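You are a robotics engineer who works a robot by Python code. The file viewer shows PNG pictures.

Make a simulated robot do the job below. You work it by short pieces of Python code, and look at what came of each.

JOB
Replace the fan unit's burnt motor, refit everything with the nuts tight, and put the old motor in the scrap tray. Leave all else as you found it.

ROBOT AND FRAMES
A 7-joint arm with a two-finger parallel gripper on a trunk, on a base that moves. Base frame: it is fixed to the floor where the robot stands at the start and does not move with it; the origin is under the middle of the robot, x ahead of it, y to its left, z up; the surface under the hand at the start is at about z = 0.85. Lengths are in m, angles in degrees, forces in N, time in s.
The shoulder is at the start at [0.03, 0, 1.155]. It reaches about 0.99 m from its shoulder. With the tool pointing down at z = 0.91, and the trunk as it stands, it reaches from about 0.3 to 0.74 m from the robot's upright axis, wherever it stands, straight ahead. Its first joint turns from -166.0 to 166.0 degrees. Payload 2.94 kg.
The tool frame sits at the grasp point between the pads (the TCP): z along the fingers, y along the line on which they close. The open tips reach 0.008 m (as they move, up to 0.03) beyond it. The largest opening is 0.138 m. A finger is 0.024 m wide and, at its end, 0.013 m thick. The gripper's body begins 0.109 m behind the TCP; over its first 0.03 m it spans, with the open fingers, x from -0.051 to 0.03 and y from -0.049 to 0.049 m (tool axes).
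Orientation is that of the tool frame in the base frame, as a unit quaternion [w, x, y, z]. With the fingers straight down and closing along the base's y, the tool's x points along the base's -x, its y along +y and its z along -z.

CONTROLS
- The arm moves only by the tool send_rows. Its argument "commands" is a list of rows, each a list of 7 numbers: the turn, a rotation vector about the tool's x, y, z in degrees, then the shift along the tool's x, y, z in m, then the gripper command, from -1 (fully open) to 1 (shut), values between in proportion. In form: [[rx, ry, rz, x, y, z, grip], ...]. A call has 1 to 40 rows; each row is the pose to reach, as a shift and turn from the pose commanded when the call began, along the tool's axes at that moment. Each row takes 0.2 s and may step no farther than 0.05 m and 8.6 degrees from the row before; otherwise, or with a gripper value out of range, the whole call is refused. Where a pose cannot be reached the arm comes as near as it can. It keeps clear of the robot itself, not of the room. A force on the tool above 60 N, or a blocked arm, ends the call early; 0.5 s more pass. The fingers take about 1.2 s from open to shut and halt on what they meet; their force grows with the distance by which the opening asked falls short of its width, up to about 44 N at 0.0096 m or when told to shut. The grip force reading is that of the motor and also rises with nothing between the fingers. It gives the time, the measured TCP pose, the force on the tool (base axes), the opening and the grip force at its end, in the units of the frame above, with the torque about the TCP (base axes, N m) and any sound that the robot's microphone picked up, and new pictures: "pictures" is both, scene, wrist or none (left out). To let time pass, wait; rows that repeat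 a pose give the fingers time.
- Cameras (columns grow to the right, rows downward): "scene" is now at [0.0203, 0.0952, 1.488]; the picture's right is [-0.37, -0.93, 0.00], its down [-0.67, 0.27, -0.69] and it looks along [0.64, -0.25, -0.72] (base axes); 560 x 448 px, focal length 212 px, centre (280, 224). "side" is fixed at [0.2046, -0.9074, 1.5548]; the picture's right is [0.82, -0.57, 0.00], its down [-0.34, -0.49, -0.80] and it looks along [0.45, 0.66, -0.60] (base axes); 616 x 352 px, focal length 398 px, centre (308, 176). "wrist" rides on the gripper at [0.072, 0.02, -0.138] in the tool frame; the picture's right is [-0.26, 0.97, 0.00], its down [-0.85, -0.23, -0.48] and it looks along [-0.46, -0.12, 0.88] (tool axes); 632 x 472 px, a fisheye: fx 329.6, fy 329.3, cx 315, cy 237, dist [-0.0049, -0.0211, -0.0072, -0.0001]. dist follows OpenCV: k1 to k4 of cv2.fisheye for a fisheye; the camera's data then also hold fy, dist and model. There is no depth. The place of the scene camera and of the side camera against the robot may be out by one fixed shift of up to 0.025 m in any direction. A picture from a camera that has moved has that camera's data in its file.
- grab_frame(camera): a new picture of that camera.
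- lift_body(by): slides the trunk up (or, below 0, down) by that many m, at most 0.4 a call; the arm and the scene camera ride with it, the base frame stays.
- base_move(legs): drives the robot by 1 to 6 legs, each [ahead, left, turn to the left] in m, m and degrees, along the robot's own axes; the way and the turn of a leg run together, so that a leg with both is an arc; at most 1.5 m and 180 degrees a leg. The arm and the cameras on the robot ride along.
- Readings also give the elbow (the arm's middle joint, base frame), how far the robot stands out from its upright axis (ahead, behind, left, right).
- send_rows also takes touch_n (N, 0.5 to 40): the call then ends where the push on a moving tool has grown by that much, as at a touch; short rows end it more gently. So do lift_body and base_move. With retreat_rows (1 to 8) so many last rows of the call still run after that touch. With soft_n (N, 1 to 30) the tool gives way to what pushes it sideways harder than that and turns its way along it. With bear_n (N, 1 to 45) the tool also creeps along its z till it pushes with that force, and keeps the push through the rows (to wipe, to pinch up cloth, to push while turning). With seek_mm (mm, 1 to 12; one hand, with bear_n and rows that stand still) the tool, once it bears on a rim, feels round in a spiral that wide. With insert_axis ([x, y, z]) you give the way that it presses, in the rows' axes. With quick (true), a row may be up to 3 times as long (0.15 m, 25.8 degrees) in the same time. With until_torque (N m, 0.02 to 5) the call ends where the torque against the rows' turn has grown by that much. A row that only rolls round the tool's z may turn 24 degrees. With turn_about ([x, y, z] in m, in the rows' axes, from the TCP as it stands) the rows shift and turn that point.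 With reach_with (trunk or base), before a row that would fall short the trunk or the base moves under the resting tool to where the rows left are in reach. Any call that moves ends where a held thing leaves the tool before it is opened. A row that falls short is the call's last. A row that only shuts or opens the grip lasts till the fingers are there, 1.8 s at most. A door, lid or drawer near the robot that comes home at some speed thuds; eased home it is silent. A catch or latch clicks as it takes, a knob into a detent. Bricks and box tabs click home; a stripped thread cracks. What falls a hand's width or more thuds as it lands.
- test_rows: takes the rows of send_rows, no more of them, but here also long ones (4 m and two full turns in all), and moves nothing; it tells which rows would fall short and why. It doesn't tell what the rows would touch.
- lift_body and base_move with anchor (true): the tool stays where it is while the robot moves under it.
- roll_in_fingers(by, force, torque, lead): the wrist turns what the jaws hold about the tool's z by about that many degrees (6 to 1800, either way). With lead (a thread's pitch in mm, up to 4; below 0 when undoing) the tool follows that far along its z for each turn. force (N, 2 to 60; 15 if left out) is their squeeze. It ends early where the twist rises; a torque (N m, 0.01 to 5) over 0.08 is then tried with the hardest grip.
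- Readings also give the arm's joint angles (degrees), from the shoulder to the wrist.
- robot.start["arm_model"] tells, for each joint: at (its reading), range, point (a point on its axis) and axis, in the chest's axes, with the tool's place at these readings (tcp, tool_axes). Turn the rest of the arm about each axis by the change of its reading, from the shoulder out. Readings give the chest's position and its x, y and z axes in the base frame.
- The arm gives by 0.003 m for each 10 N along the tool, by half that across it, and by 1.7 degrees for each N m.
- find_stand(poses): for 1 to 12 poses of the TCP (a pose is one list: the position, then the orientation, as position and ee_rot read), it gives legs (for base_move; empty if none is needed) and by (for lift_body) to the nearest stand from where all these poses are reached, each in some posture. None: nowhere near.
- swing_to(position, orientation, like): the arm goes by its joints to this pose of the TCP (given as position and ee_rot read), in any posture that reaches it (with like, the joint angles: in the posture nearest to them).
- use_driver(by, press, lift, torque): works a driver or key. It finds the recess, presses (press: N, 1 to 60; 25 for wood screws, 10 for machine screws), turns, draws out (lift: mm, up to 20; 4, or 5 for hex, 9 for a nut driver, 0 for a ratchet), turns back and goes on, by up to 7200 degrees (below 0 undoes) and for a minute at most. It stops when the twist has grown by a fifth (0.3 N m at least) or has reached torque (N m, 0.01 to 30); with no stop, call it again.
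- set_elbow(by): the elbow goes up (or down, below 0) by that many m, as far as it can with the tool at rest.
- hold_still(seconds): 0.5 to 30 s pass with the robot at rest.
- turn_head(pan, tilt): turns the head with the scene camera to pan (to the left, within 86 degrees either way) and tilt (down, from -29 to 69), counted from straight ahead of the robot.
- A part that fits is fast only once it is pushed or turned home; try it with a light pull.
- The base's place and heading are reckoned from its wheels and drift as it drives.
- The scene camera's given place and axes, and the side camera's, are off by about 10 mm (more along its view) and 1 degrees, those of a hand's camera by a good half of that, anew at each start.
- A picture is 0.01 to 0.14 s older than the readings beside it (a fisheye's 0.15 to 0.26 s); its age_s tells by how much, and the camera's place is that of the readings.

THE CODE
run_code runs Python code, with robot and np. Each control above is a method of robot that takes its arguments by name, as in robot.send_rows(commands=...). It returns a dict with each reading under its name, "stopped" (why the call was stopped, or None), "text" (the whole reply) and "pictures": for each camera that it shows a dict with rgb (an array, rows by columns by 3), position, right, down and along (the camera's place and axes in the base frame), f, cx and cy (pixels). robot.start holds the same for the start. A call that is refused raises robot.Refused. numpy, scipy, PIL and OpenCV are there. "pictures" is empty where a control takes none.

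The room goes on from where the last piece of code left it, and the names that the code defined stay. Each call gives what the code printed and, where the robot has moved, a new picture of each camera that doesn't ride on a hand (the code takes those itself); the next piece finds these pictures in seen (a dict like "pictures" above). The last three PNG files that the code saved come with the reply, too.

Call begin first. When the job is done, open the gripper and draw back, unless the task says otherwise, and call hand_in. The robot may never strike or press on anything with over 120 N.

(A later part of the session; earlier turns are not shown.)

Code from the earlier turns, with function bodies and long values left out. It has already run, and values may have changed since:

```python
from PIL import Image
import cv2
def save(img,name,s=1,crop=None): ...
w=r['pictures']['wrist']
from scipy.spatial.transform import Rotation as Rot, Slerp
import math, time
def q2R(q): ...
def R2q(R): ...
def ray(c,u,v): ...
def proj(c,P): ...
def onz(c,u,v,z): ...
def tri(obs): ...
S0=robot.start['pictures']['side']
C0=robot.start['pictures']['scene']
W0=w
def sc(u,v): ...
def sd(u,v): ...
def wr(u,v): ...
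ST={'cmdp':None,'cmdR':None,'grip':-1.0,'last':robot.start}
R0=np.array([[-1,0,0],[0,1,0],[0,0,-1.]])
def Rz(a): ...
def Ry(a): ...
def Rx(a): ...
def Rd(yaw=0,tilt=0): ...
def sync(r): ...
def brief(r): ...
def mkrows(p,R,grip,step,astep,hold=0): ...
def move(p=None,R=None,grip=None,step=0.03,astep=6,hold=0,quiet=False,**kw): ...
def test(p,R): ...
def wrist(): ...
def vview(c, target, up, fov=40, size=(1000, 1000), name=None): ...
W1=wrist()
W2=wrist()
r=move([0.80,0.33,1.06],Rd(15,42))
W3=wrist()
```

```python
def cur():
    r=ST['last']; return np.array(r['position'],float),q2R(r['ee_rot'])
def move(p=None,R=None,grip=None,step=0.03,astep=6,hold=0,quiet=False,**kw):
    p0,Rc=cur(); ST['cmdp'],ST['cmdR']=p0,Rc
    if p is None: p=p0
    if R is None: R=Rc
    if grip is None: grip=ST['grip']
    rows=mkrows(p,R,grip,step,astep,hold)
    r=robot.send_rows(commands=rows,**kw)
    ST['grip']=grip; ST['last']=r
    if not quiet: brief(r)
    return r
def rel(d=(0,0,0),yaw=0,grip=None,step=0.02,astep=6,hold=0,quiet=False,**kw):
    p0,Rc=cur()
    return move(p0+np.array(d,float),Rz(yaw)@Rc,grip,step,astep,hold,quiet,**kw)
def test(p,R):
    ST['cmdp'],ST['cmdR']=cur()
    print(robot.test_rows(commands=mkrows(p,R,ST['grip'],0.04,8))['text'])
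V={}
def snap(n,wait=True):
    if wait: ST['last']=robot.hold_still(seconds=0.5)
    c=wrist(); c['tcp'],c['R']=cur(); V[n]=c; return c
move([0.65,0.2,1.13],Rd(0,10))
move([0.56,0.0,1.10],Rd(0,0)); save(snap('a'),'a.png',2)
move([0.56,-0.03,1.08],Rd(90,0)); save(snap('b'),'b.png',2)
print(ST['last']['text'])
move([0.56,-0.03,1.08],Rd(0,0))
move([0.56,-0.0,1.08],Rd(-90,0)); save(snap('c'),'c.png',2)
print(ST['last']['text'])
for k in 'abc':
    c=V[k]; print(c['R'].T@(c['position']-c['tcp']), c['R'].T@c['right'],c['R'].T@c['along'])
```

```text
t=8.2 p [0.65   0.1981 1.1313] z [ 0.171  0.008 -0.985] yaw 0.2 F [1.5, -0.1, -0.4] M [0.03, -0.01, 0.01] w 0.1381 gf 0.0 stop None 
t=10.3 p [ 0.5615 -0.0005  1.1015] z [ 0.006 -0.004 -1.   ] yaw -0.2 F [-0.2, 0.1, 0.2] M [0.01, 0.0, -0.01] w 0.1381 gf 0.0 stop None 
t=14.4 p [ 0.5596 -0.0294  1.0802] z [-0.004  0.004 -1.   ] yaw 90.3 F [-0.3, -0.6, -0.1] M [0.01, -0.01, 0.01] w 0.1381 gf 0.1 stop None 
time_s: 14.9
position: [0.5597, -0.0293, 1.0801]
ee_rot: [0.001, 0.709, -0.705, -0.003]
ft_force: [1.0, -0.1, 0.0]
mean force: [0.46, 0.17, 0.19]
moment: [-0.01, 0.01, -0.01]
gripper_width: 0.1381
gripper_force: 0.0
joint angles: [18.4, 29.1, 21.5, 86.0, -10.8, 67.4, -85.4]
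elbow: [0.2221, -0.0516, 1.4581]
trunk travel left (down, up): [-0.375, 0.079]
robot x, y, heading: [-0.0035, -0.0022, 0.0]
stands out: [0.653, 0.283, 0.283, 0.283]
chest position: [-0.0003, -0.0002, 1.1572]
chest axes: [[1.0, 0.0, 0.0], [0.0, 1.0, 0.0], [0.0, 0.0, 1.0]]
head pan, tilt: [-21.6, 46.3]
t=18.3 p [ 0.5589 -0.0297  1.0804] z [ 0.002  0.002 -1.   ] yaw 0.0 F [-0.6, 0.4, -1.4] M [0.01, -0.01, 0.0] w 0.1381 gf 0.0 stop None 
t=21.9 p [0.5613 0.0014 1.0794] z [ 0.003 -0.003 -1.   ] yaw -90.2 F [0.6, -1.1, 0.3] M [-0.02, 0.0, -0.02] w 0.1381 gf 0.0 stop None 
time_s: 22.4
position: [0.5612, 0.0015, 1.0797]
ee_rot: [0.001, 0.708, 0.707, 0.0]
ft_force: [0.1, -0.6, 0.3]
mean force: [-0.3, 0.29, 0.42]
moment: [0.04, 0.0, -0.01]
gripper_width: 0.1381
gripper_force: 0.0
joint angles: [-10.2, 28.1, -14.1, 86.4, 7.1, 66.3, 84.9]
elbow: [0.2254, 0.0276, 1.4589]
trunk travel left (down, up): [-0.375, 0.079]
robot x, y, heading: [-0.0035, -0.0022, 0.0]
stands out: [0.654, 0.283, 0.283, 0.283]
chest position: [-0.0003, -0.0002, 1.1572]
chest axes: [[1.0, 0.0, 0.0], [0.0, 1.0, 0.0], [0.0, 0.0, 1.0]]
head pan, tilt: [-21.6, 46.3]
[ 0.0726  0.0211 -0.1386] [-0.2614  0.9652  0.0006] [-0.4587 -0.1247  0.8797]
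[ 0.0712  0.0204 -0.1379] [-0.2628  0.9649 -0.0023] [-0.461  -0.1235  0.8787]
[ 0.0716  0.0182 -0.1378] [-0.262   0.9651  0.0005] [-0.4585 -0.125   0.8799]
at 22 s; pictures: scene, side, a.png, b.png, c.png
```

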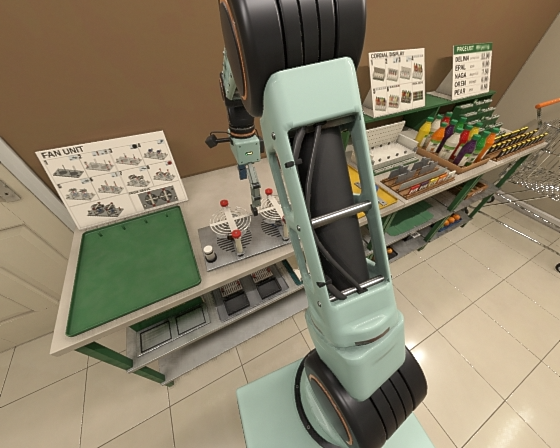

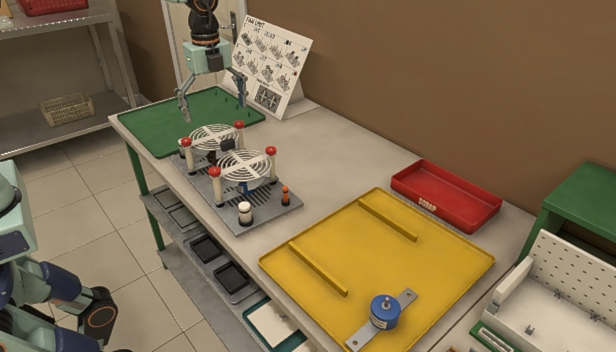

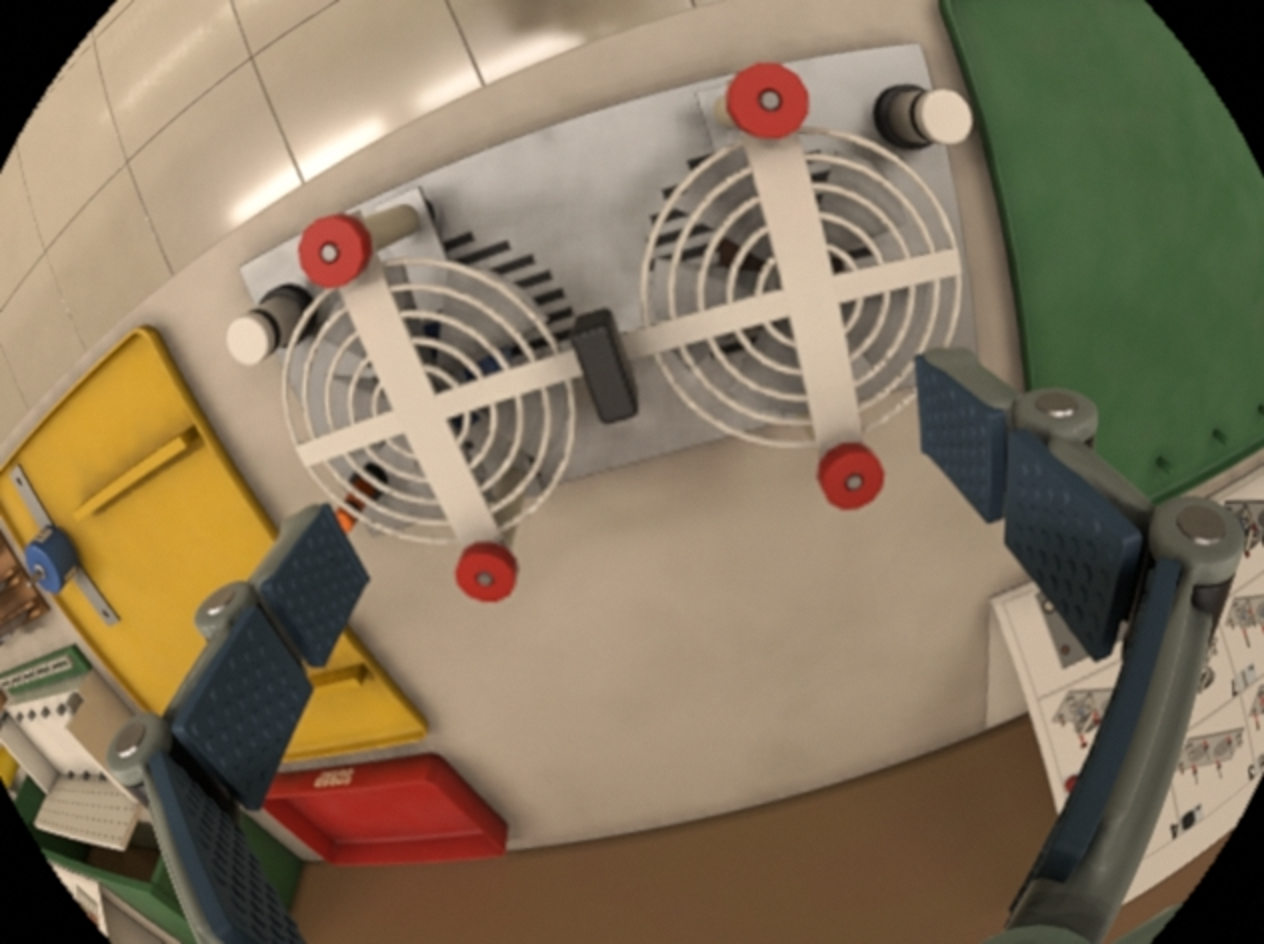

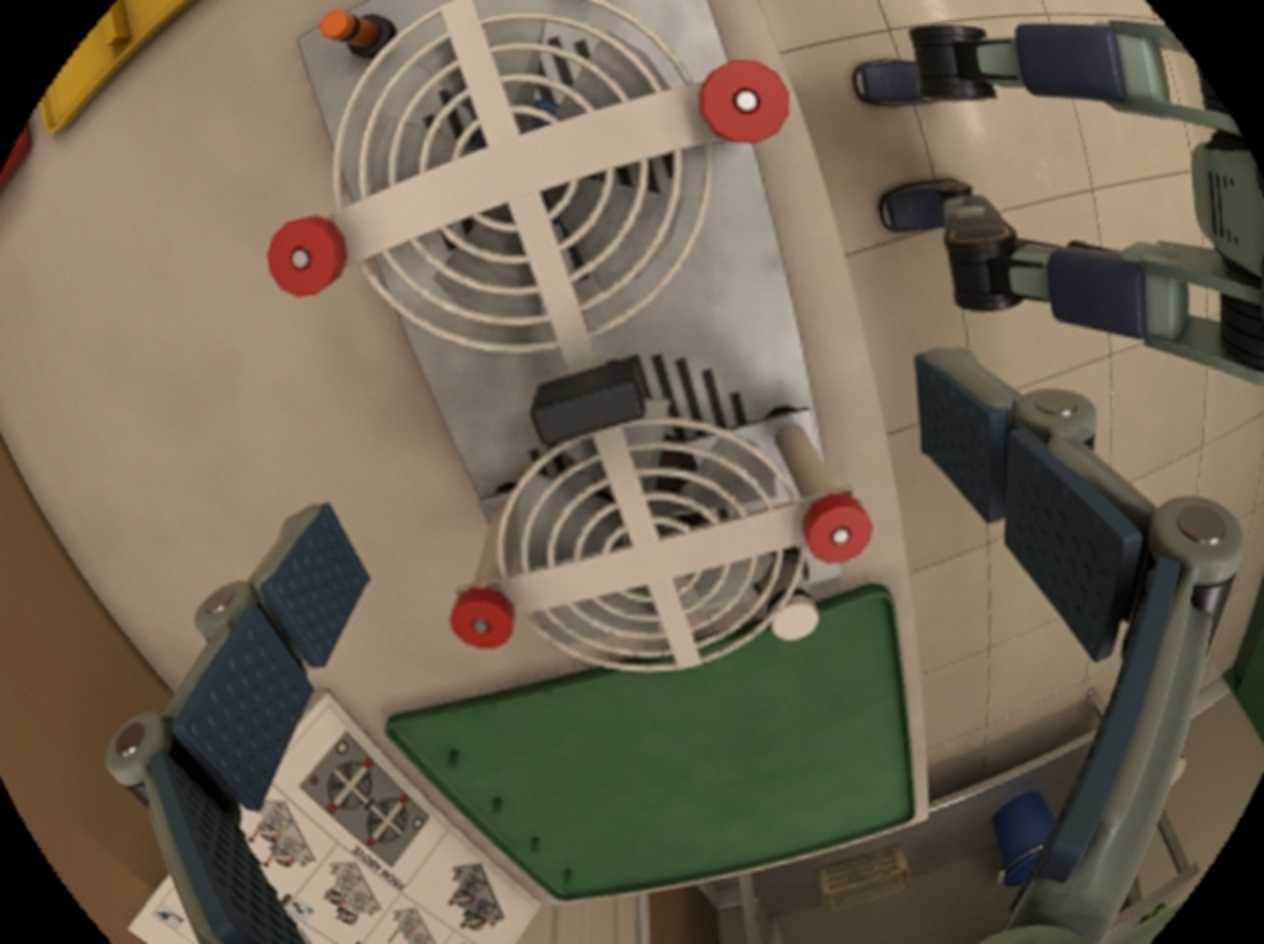

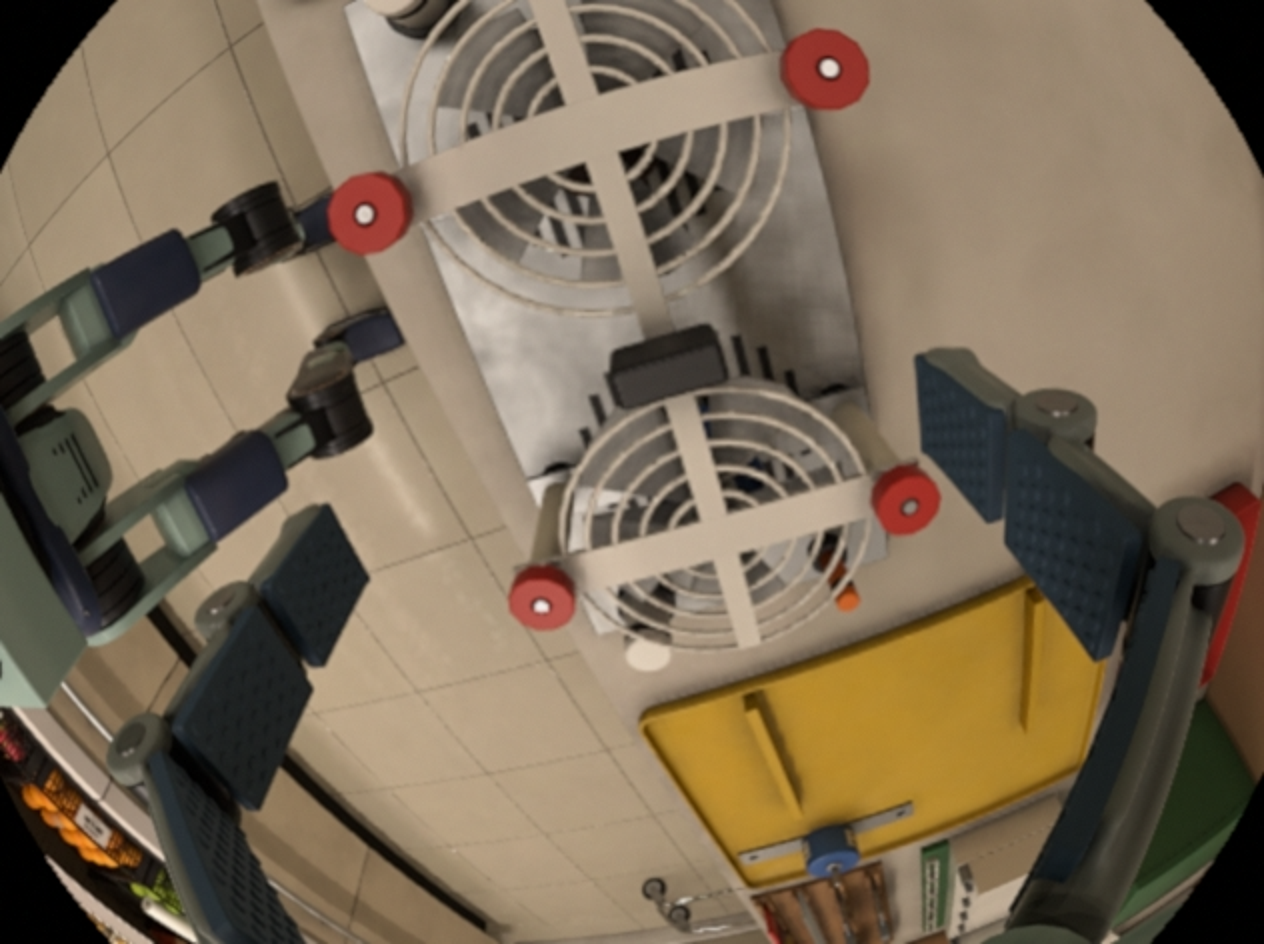

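```python
move([0.54,0.0,1.07],Rd(-45,0)); snap('d')
move([0.50,-0.02,1.07],Rd(0,0)); snap('e')
move([0.58,-0.02,1.06],Rd(45,0)); snap('f')
move([0.60,-0.03,1.10],Rd(135,0)); snap('g')
move([0.56,-0.03,1.08],Rd(170,0)); snap('h')
move([0.56,-0.03,1.10],Rd(80,0))
move([0.45,0.03,1.08],Rd(15,20)); snap('i')
test([0.42,0.06,0.99],Rd(15,35))
save(V['i'],'a.png',2); save(V['h'],'b.png',2); save(V['f'],'c.png',2)
```

```text
t=24.3 p [ 0.5393 -0.0013  1.0691] z [ 0.  0. -1.] yaw -44.9 F [-0.1, -0.4, -0.5] M [-0.04, -0.01, -0.01] w 0.1381 gf 0.1 stop None 
t=26.8 p [ 0.5008 -0.0203  1.0711] z [ 0.002 -0.008 -1.   ] yaw -0.0 F [-0.4, 0.4, 0.0] M [0.03, 0.0, -0.02] w 0.1381 gf 0.2 stop None 
t=29.4 p [ 0.5786 -0.0208  1.0597] z [ 0.004  0.002 -1.   ] yaw 45.3 F [0.6, 0.0, -0.7] M [-0.01, -0.06, 0.02] w 0.1381 gf 0.0 stop None 
t=33.2 p [ 0.601  -0.0288  1.0998] z [-0.003  0.003 -1.   ] yaw 135.2 F [1.1, 0.1, 0.3] M [0.05, 0.01, -0.01] w 0.1381 gf 0.0 stop None 
t=35.3 p [ 0.5614 -0.0304  1.081 ] z [ 0.002 -0.    -1.   ] yaw 170.5 F [-0.3, -0.2, 0.4] M [0.01, -0.01, 0.02] w 0.1381 gf 0.2 stop None 
t=39.4 p [ 0.5584 -0.0286  1.0992] z [ 0.006 -0.    -1.   ] yaw 80.0 F [-0.3, -0.3, -0.7] M [-0.03, -0.01, 0.04] w 0.1381 gf 0.0 stop None 
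t=42.3 p [0.4501 0.0289 1.0802] z [ 0.327  0.086 -0.941] yaw 14.7 F [0.3, -0.1, 0.4] M [0.02, -0.02, -0.01] w 0.1381 gf 0.1 stop None 
would fall short: row 3 (row 3: joint 4 at its end (1 is at the shoulder); short by 0.021 m and 3.0 degrees; the last pose is in reach with the trunk moved by -0.1 m; with reach_with the robot looks for a place from which the rows are in reach)
at 43 s; pictures: scene, side, a.png, b.png, c.png
```

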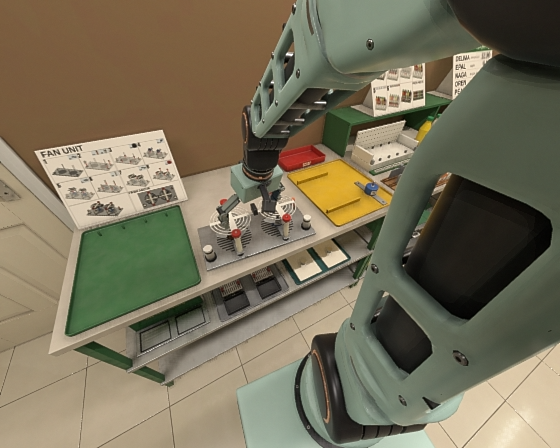

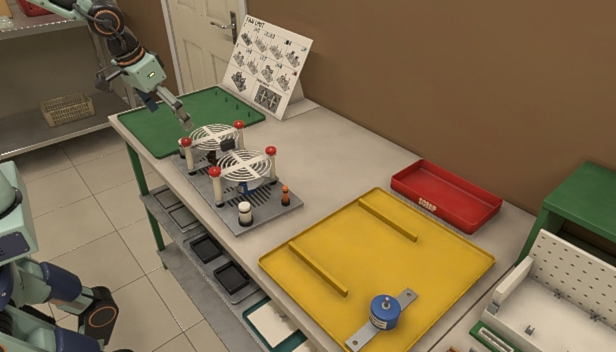

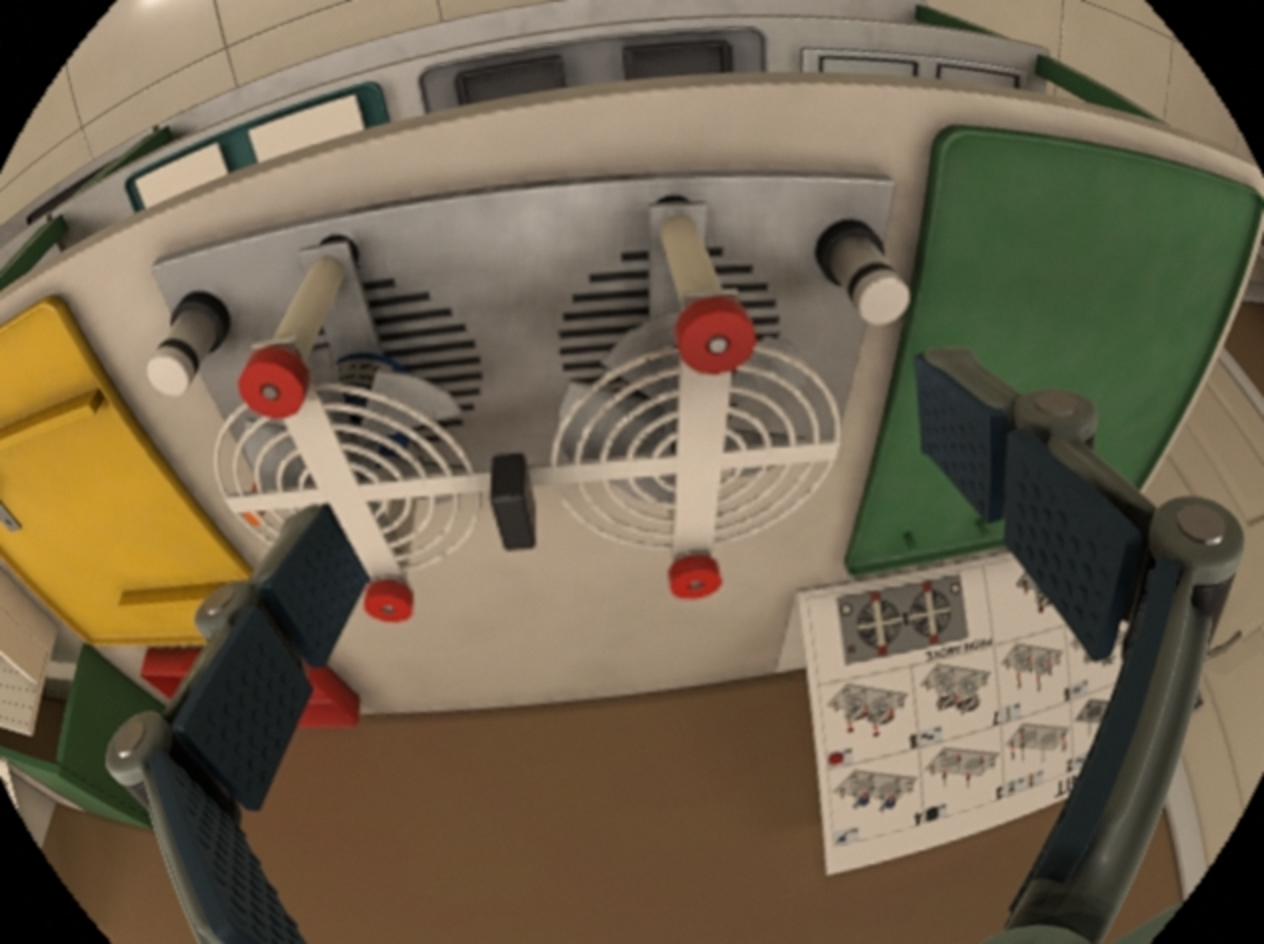

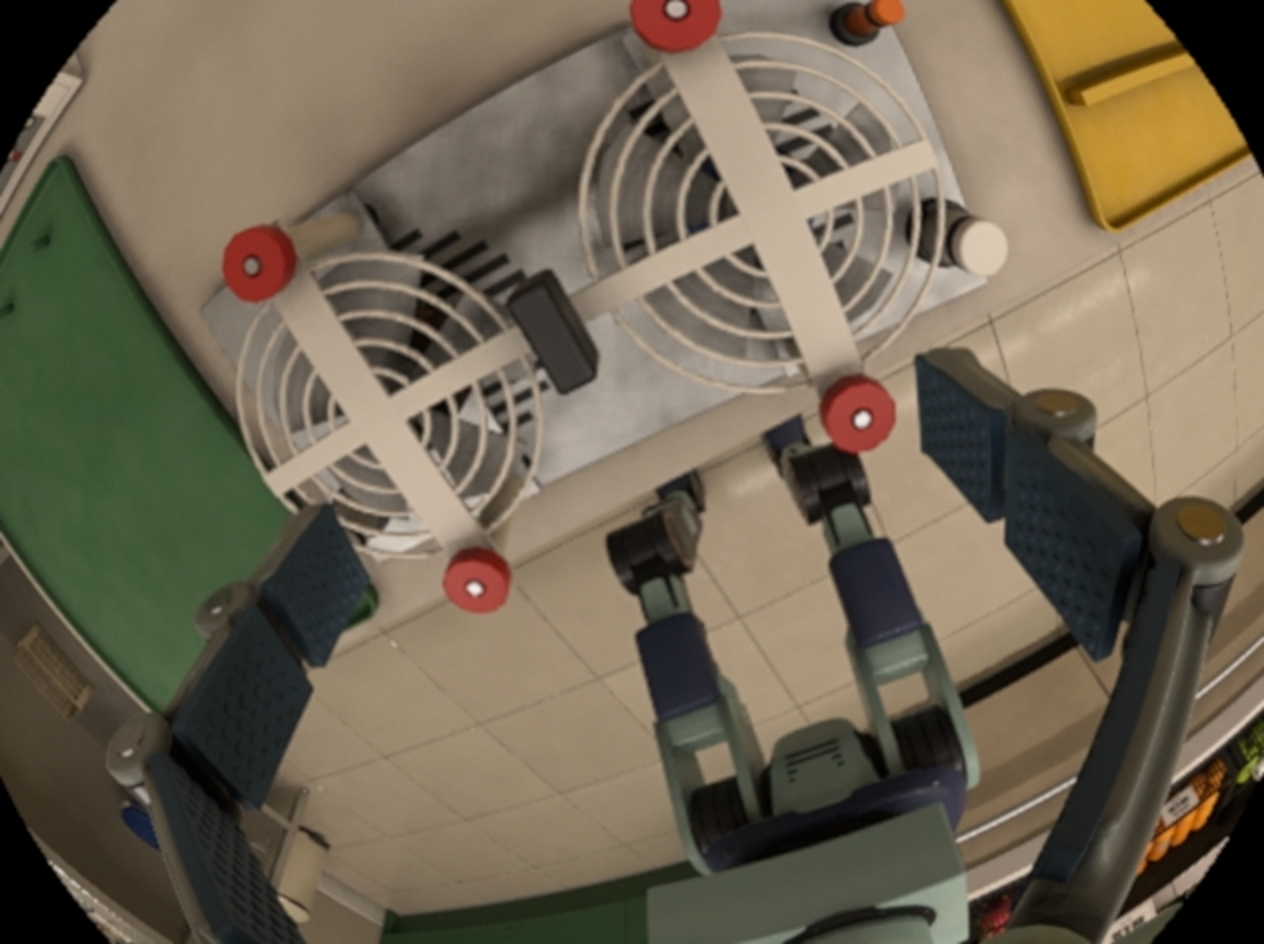

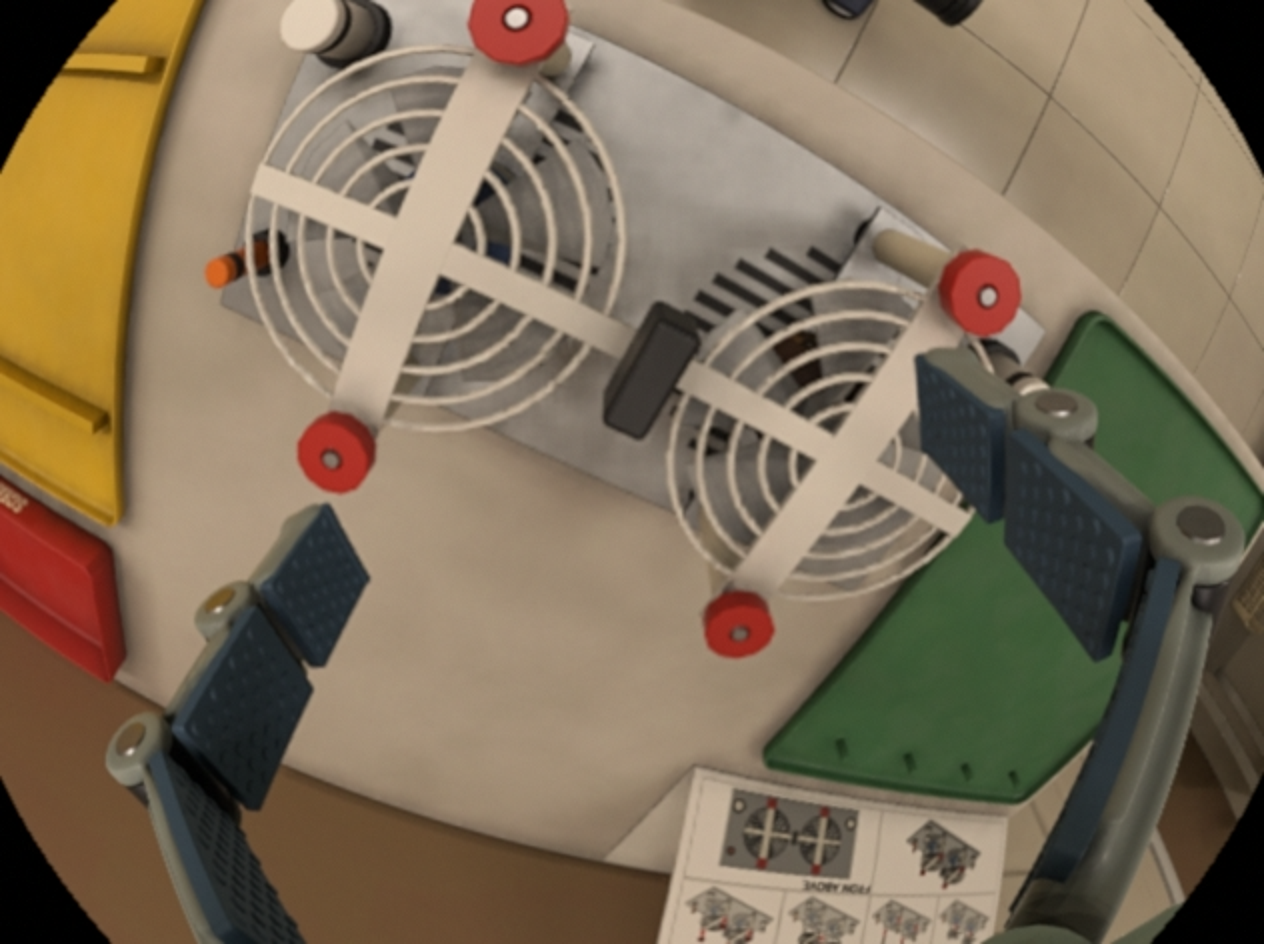

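```python
from scipy import ndimage as ndi
from scipy.optimize import least_squares
def redmask(img):
    f=img.astype(float); return (f[...,0]>1.7*f[...,1])&(f[...,0]>1.7*f[...,2])&(f[...,0]>60)
def studs_in(c):
    img=cv2.resize(c['rgb'],None,fx=4,fy=4,interpolation=cv2.INTER_CUBIC)
    f=img.astype(float); ratio=(f[...,1]+f[...,2])/2/(f[...,0]+1)
    m=(ratio<0.62)&(f[...,0]>50)
    holes=ndi.binary_fill_holes(m)&~m
    lab,n=ndi.label(holes); out=[]
    for i in range(1,n+1):
        yy,xx=np.nonzero(lab==i)
        if 150<len(yy)<6000: out.append(((xx.mean()+.5)/4-.5,(yy.mean()+.5)/4-.5,len(yy)))
    return out
N0=dict(LN=[0.478,0.064,0.982],LF=[0.64,0.07,0.982],RF=[0.646,-0.105,0.982],RN=[0.48,-0.115,0.982])
obs=[]
for k,c in V.items():
    s=studs_in(c)
    for n,P in N0.items():
        uv=proj(c,P)
        if not s: continue
        d=[np.hypot(a[0]-uv[0],a[1]-uv[1]) for a in s]; j=np.argmin(d)
        if d[j]<35: obs.append((k,n,s[j][0],s[j][1]))
print(len(obs))
CAL=np.zeros(6)
def fix(c,cal=None):
    cal=CAL if cal is None else cal
    A=np.stack([c['right'],c['down'],c['along']],1)
    A2=A@Rot.from_rotvec(cal[:3]).as_matrix()
    d=dict(c); d['right'],d['down'],d['along']=A2.T; d['position']=c['position']+A@cal[3:6]; return d
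names=list(N0)
MOUNT_p=np.mean([V[k]['R'].T@(V[k]['position']-V[k]['tcp']) for k in V],0)
MOUNT_A=Rot.from_matrix([V[k]['R'].T@np.stack([V[k]['right'],V[k]['down'],V[k]['along']],1) for k in V]).mean().as_matrix()
print(MOUNT_p,MOUNT_A)
def fromtcp(c):
    d=dict(c); d['position']=c['tcp']+c['R']@MOUNT_p; d['right'],d['down'],d['along']=(c['R']@MOUNT_A).T; return d
for mode in (lambda c:c, fromtcp):
    def res(x):
        cams={k:fix(mode(V[k]),x[:6]) for k in V}
        return np.concatenate([proj(cams[k],x[6+3*names.index(n):9+3*names.index(n)])-[u,v] for k,n,u,v in obs])
    s=least_squares(res,np.concatenate([np.zeros(6)]+[N0[n] for n in names]),loss='soft_l1')
    print(np.degrees(s.x[:3]),s.x[3:6],'\n',s.x[6:].reshape(-1,3),'rms',np.sqrt(np.mean(s.fun**2)))
    for o,e in zip(obs,s.fun.reshape(-1,2)): print(o[0],o[1],e.round(1),end='; ')
    print()
```

```text
31
[ 0.0719  0.0196 -0.1381] [[-0.2619 -0.8489 -0.4591]
 [ 0.9651 -0.2305 -0.1243]
 [-0.0003 -0.4756  0.8796]]
[-0.2     0.6742 -0.1349] [ 0.0013 -0.004   0.0184] 
 [[ 0.4891  0.0738  0.9799]
 [ 0.6524  0.0813  0.9789]
 [ 0.6599 -0.0942  0.979 ]
 [ 0.4967 -0.1011  0.9799]] rms 0.3416785179010516
a LN [-0.7 -0.3]; a LF [-0.4 -0.5]; a RF [-0.3 -0.4]; a RN [-0.5 -0.1]; b LN [-0.2 -0.1]; b LF [-0.  0.]; b RF [-0.3 -0.2]; b RN [-0.3 -0. ]; c LN [ 0.3 -0.3]; c LF [-0.1 -0.4]; c RF [-0.1 -0.4]; c RN [ 0.2 -0.3]; d LN [0.2 0.2]; d LF [0.1 0.2]; d RF [-0.   0.2]; d RN [0.1 0.3]; e LN [ 0.3 -0.1]; e RN [ 0.3 -0.1]; f LN [-0.   0.7]; f LF [-0.2  0.4]; f RF [-0.4  0.1]; f RN [-0.1 -0.1]; g LN [0.1 0.1]; g LF [0.1 0.5]; g RF [-0.2  0.6]; g RN [-0.3  0.6]; h LN [0.9 0.4]; h LF [ 0.3 -0.4]; h RN [0.9 0.2]; i LN [ 0.2 -0.1]; i RN [ 0.4 -0.2]; 
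[-0.2042  0.5035 -0.3555] [ 0.0021 -0.0039  0.0168] 
 [[ 0.4891  0.0738  0.9787]
 [ 0.6542  0.0815  0.9779]
 [ 0.6616 -0.0953  0.9792]
 [ 0.4973 -0.1032  0.979 ]] rms 0.6939183944860368
a LN [ 0.8 -0.5]; a LF [ 0.8 -0. ]; a RF [0.5 0.2]; a RN [0.2 0. ]; b LN [0.2 0.4]; b LF [ 0.1 -0.2]; b RF [ 0.6 -0. ]; b RN [0. 0.]; c LN [0.4 0.7]; c LF [-0.4  0.9]; c RF [-0.7  1. ]; c RN [0.1 0.2]; d LN [ 0.5 -0. ]; d LF [0.9 0.5]; d RF [0.5 1. ]; d RN [0.5 0.5]; e LN [-0.1 -1.6]; e RN [-0.  -1.5]; f LN [ 0.1 -0.2]; f LF [ 0.2 -0.8]; f RF [ 1.  -0.6]; f RN [ 0.1 -0.1]; g LN [-0.5 -1.1]; g LF [-0.8 -1.4]; g RF [-0.9 -0.8]; g RN [-0.5 -1.2]; h LN [-0.5  0.5]; h LF [-0.3  0.7]; h RN [-1.1  1.1]; i LN [-1.2  0.4]; i RN [-1.4  0.4];
at 43 s; pictures: none, as the robot has not moved
```

```python
def res(x):
    cams={k:fix(V[k],x[:6]) for k in V}
    return np.concatenate([proj(cams[k],x[6+3*names.index(n):9+3*names.index(n)])-[u,v] for k,n,u,v in obs]+[x[3:6]/0.007*0.4])
s=least_squares(res,np.concatenate([np.zeros(6)]+[N0[n] for n in names]))
print(np.degrees(s.x[:3]),s.x[3:6],MOUNT_A@s.x[3:6],'\n',s.x[6:].reshape(-1,3),'rms',np.sqrt(np.mean(s.fun**2)))
CAL=s.x[:6].copy()
def tcp_of(c):
    A=np.stack([c['right'],c['down'],c['along']],1); R=A@MOUNT_A.T
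    return c['position']-R@MOUNT_p,R
def true():
    return tcp_of(wrist())
def G(w): return float(np.clip(1-2*w/0.138,-1,1))
move([0.50,0.2,1.10],Rd(0,0))
move([0.52,0.36,0.93],Rd(0,0),grip=1,hold=2)
c=snap('t0'); save(c,'a.png',2)
for w_,z0 in ((0,0.90),(0.04,0.90),(0.138,0.88)):
    move([0.52,0.36,0.91],Rd(0,0),grip=G(w_),hold=6,quiet=True)
    move([0.52,0.36,z0],Rd(0,0),quiet=True)
    r=rel([0,0,-0.04],step=0.001,touch_n=2.5)
    r=robot.hold_still(seconds=1); ST['last']=r
    print(w_,r['gripper_width'],r['mean force'],true()[0])
    rel([0,0,0.02],quiet=True)
move([0.52,0.36,0.98],Rd(0,0))
```

```text
[-0.1939  0.6865 -0.1489] [ 0.0013 -0.0038  0.0181] [-0.0054 -0.0001  0.0177] 
 [[ 0.489   0.0738  0.9802]
 [ 0.6524  0.0813  0.9793]
 [ 0.6599 -0.0942  0.9794]
 [ 0.4967 -0.1011  0.9802]] rms 0.3588569073898865
t=44.4 p [0.5008 0.2042 1.1019] z [-0.004 -0.002 -1.   ] yaw -0.2 F [-0.7, -0.4, -0.3] M [0.01, -0.02, 0.01] w 0.1381 gf 0.0 stop None 
t=46.5 p [0.5192 0.3588 0.9278] z [ 0.     0.002 -1.   ] yaw -0.1 F [-1.1, 0.5, -0.6] M [-0.04, 0.02, -0.01] w 0.0 gf 33.5 stop None 
t=54.4 p [0.5212 0.3588 0.8797] z [ 0.006 -0.006 -1.   ] yaw -0.0 F [0.0, -0.4, 0.8] M [0.02, 0.02, 0.0] w 0.0 gf 33.6 stop stopped in row 24: the force on the tool changed by as much as was asked; the commanded pose now lies on the row's line, as far along as the tool got 
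0 0.0 [-0.18, 0.13, 0.45] [0.5199 0.3586 0.8795]
t=62.5 p [0.5198 0.3601 0.8834] z [ 0.     0.004 -1.   ] yaw -0.1 F [0.2, 0.0, 0.3] M [-0.04, -0.03, 0.02] w 0.0403 gf 0.0 stop stopped in row 20: the force on the tool changed by as much as was asked; the commanded pose now lies on the row's line, as far along as the tool got 
0.04 0.0403 [0.16, 0.15, 0.31] [0.5187 0.361  0.8844]
t=71.0 p [0.5203 0.3598 0.8623] z [-0.002  0.    -1.   ] yaw -0.1 F [-0.4, 0.0, 0.8] M [0.03, 0.01, -0.02] w 0.138 gf 0.1 stop stopped in row 21: the force on the tool changed by as much as was asked; the commanded pose now lies on the row's line, as far along as the tool got 
0.138 0.138 [-0.17, 0.06, 0.64] [0.5205 0.3607 0.862 ]
t=73.9 p [0.5203 0.3596 0.9788] z [-0.002 -0.002 -1.   ] yaw -0.1 F [0.1, 0.5, 0.1] M [0.02, 0.05, -0.01] w 0.138 gf 0.0 stop None
at 74 s; pictures: scene, side, a.png
```

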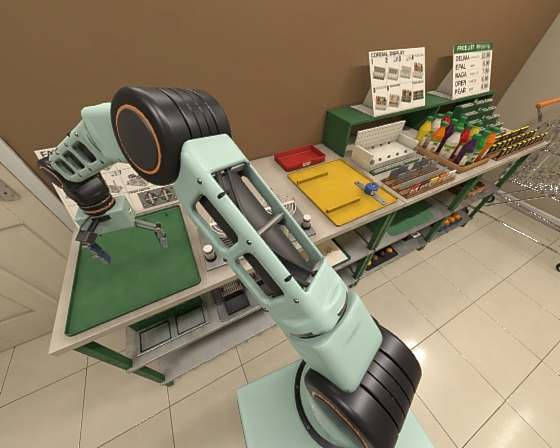

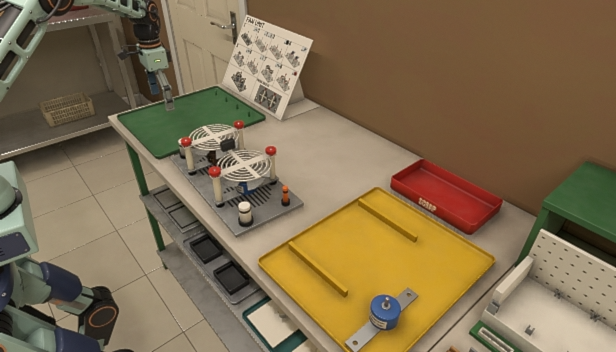

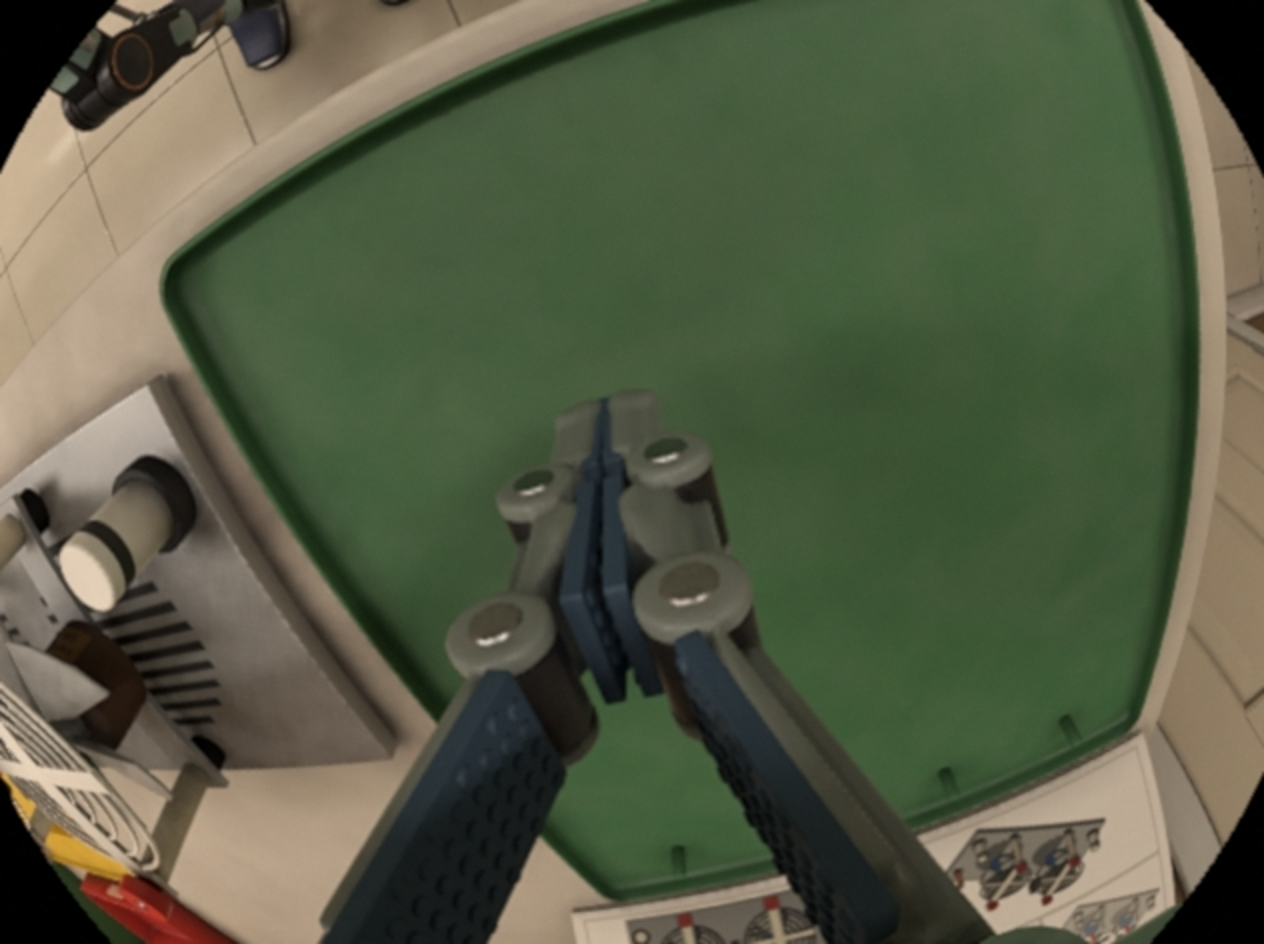

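```python
from PIL import ImageDraw
def ortho(c,ctr,half,z,px=800,name=None,grid=None,fixed=False):
    # top view: image up = +x, image left = +y
    if not fixed: c=fix(c)
    if np.isscalar(half): half=(half,half)
    s=2*max(half)/px; H=int(2*half[0]/s); Wd=int(2*half[1]/s)
    X=ctr[0]-(np.arange(H)-H/2)*s; Y=ctr[1]-(np.arange(Wd)-Wd/2)*s
    P=np.stack(list(np.meshgrid(X,Y,indexing='ij'))+[np.full((H,Wd),z)],-1)
    uv=proj(c,P).astype(np.float32)
    img=cv2.remap(c['rgb'],uv[...,0],uv[...,1],cv2.INTER_CUBIC)
    im=Image.fromarray(img)
    if grid:
        d=ImageDraw.Draw(im)
        for x in np.arange(np.ceil(X[-1]/grid),X[0]/grid)*grid:
            r_=H/2-(x-ctr[0])/s; 
            d.text((2,r_-10),'%.3f'%x,fill=(0,255,255))
            for y in np.arange(np.ceil(Y[-1]/grid),Y[0]/grid)*grid:
                c_=Wd/2-(y-ctr[1])/s; d.line([c_-3,r_,c_+3,r_],fill=(0,255,255)); d.line([c_,r_-3,c_,r_+3],fill=(0,255,255))
        for y in np.arange(np.ceil(Y[-1]/grid),Y[0]/grid)*grid:
            d.text((Wd/2-(y-ctr[1])/s-12,2),'%.3f'%y,fill=(0,255,255))
    if name: im.save(name)
    return np.array(im)
def hcat(l,name): Image.fromarray(np.concatenate(l,1)).save(name)
ortho(W0,(0.7,0.0),(0.45,0.75),0.853,1500,'a.png',0.1)
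ortho(V['a'],(0.7,-0.2),(0.45,0.55),0.853,1300,'b.png',0.1)
Image.fromarray(np.concatenate([ortho(c,(0.79,0.43),(0.05,0.17),0.854,1200,None,0.02) for c in (W1,V['b'],V['t0'])],0)).save('c.png')
```

```text
at 74 s; pictures: a.png, b.png, c.png
```

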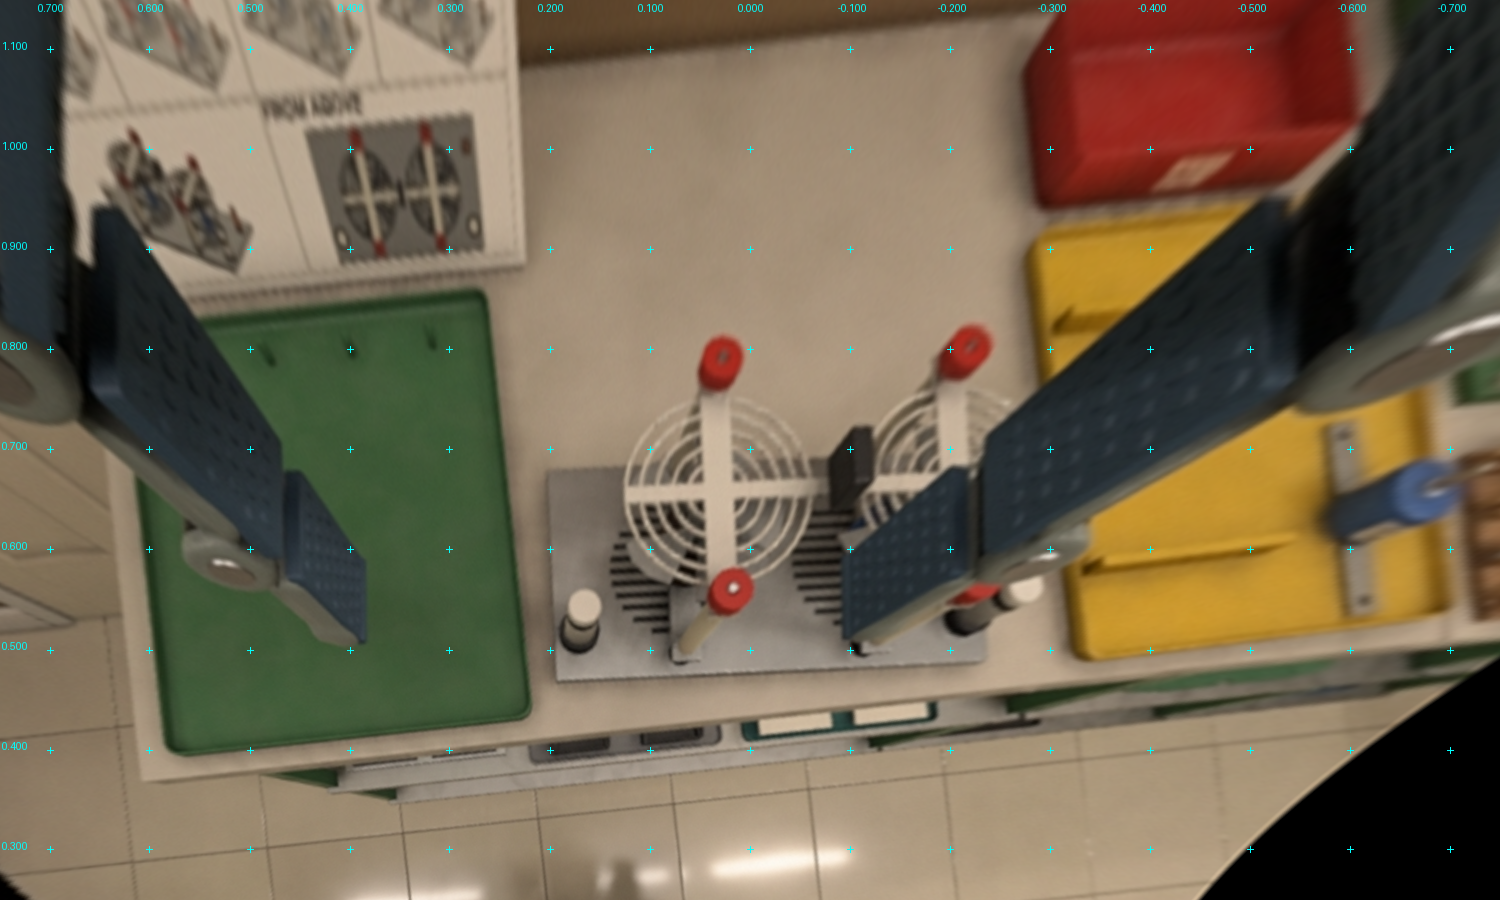

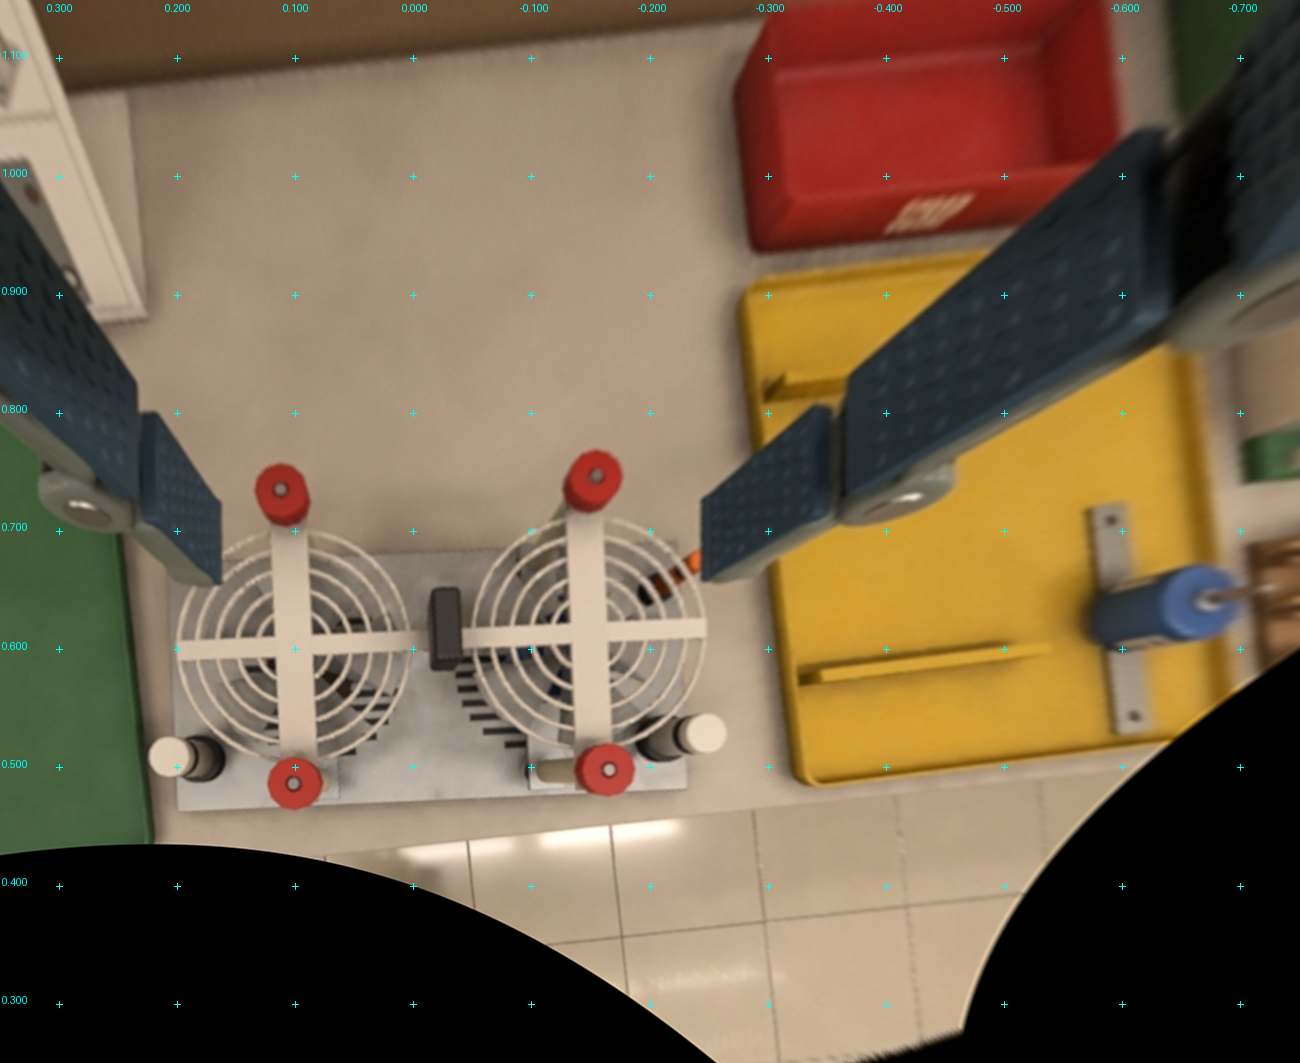

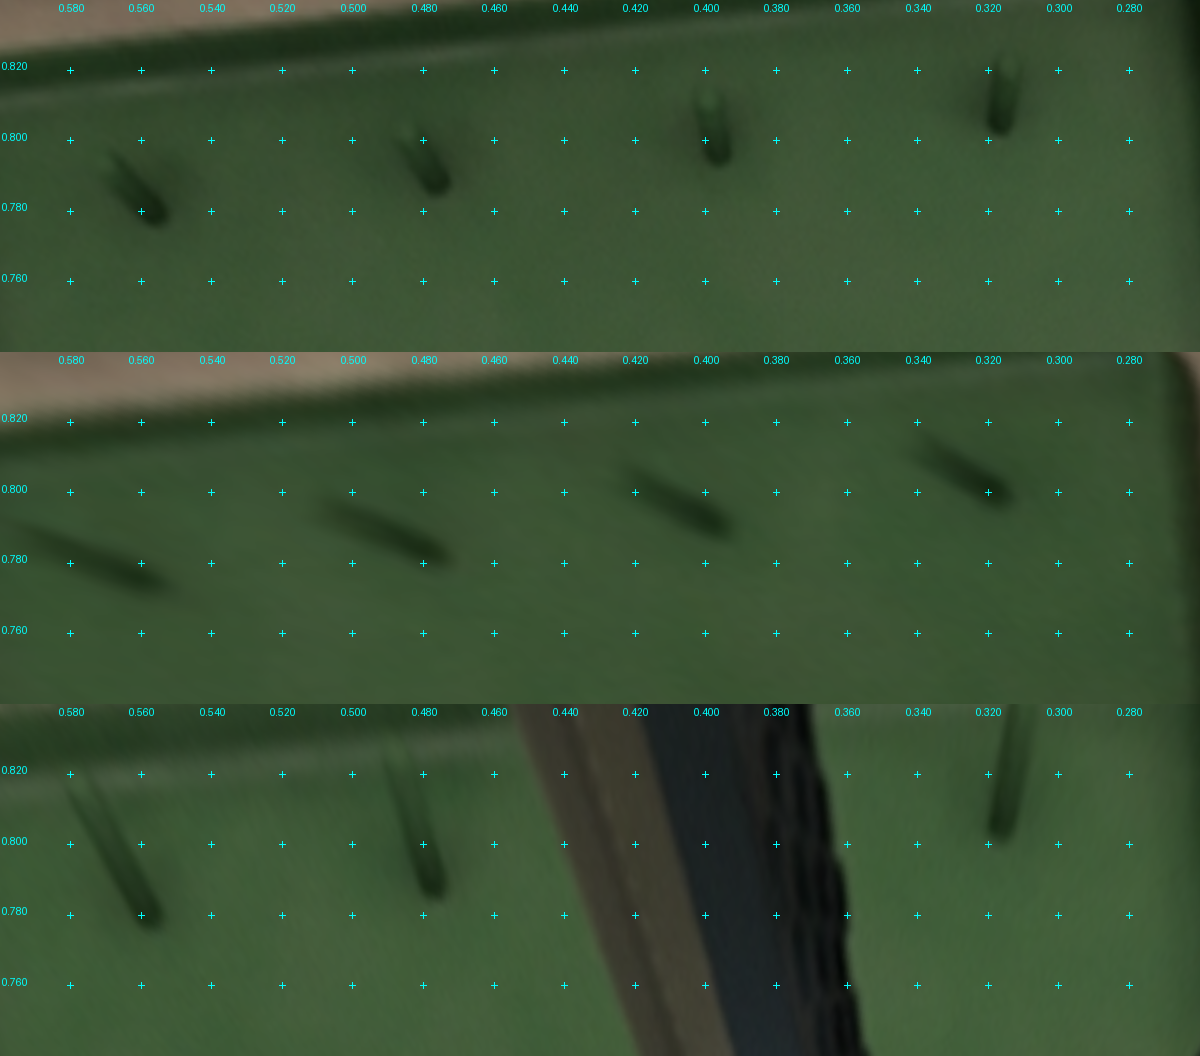

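```python
move([0.48,0.12,1.12],Rd(0,0))
r=robot.base_move(legs=[[0.0,-0.157,0],[0,0,5.7],[0.11,0,0]]); ST['last']=r; print(r['text'])
r=robot.turn_head(pan=5,tilt=48); ST['last']=r
```

```text
t=76.3 p [0.4785 0.1208 1.1238] z [ 0.004  0.002 -1.   ] yaw 0.1 F [0.8, 0.4, -0.2] M [-0.02, 0.0, -0.02] w 0.138 gf 0.0 stop None 
time_s: 79.9
position: [0.5777, 0.0151, 1.1232]
ee_rot: [0.001, -0.048, 0.999, 0.001]
ft_force: [-0.1, -0.2, 0.4]
moment: [0.03, 0.0, 0.01]
gripper_width: 0.138
gripper_force: 0.1
joint angles: [0.1, 15.5, 18.1, 96.9, -5.1, 68.2, 19.3]
elbow: [0.2679, -0.1267, 1.4932]
trunk travel left (down, up): [-0.375, 0.079]
robot x, y, heading: [0.1107, -0.1506, 5.4]
stands out: [0.529, 0.283, 0.283, 0.283]
chest position: [0.1117, -0.1505, 1.155]
chest axes: [[0.9956, 0.094, -0.0003], [-0.094, 0.9956, 0.0], [0.0003, 0.0, 1.0]]
head pan, tilt: [-21.6, 46.3]
at 81 s; pictures: scene, side
```

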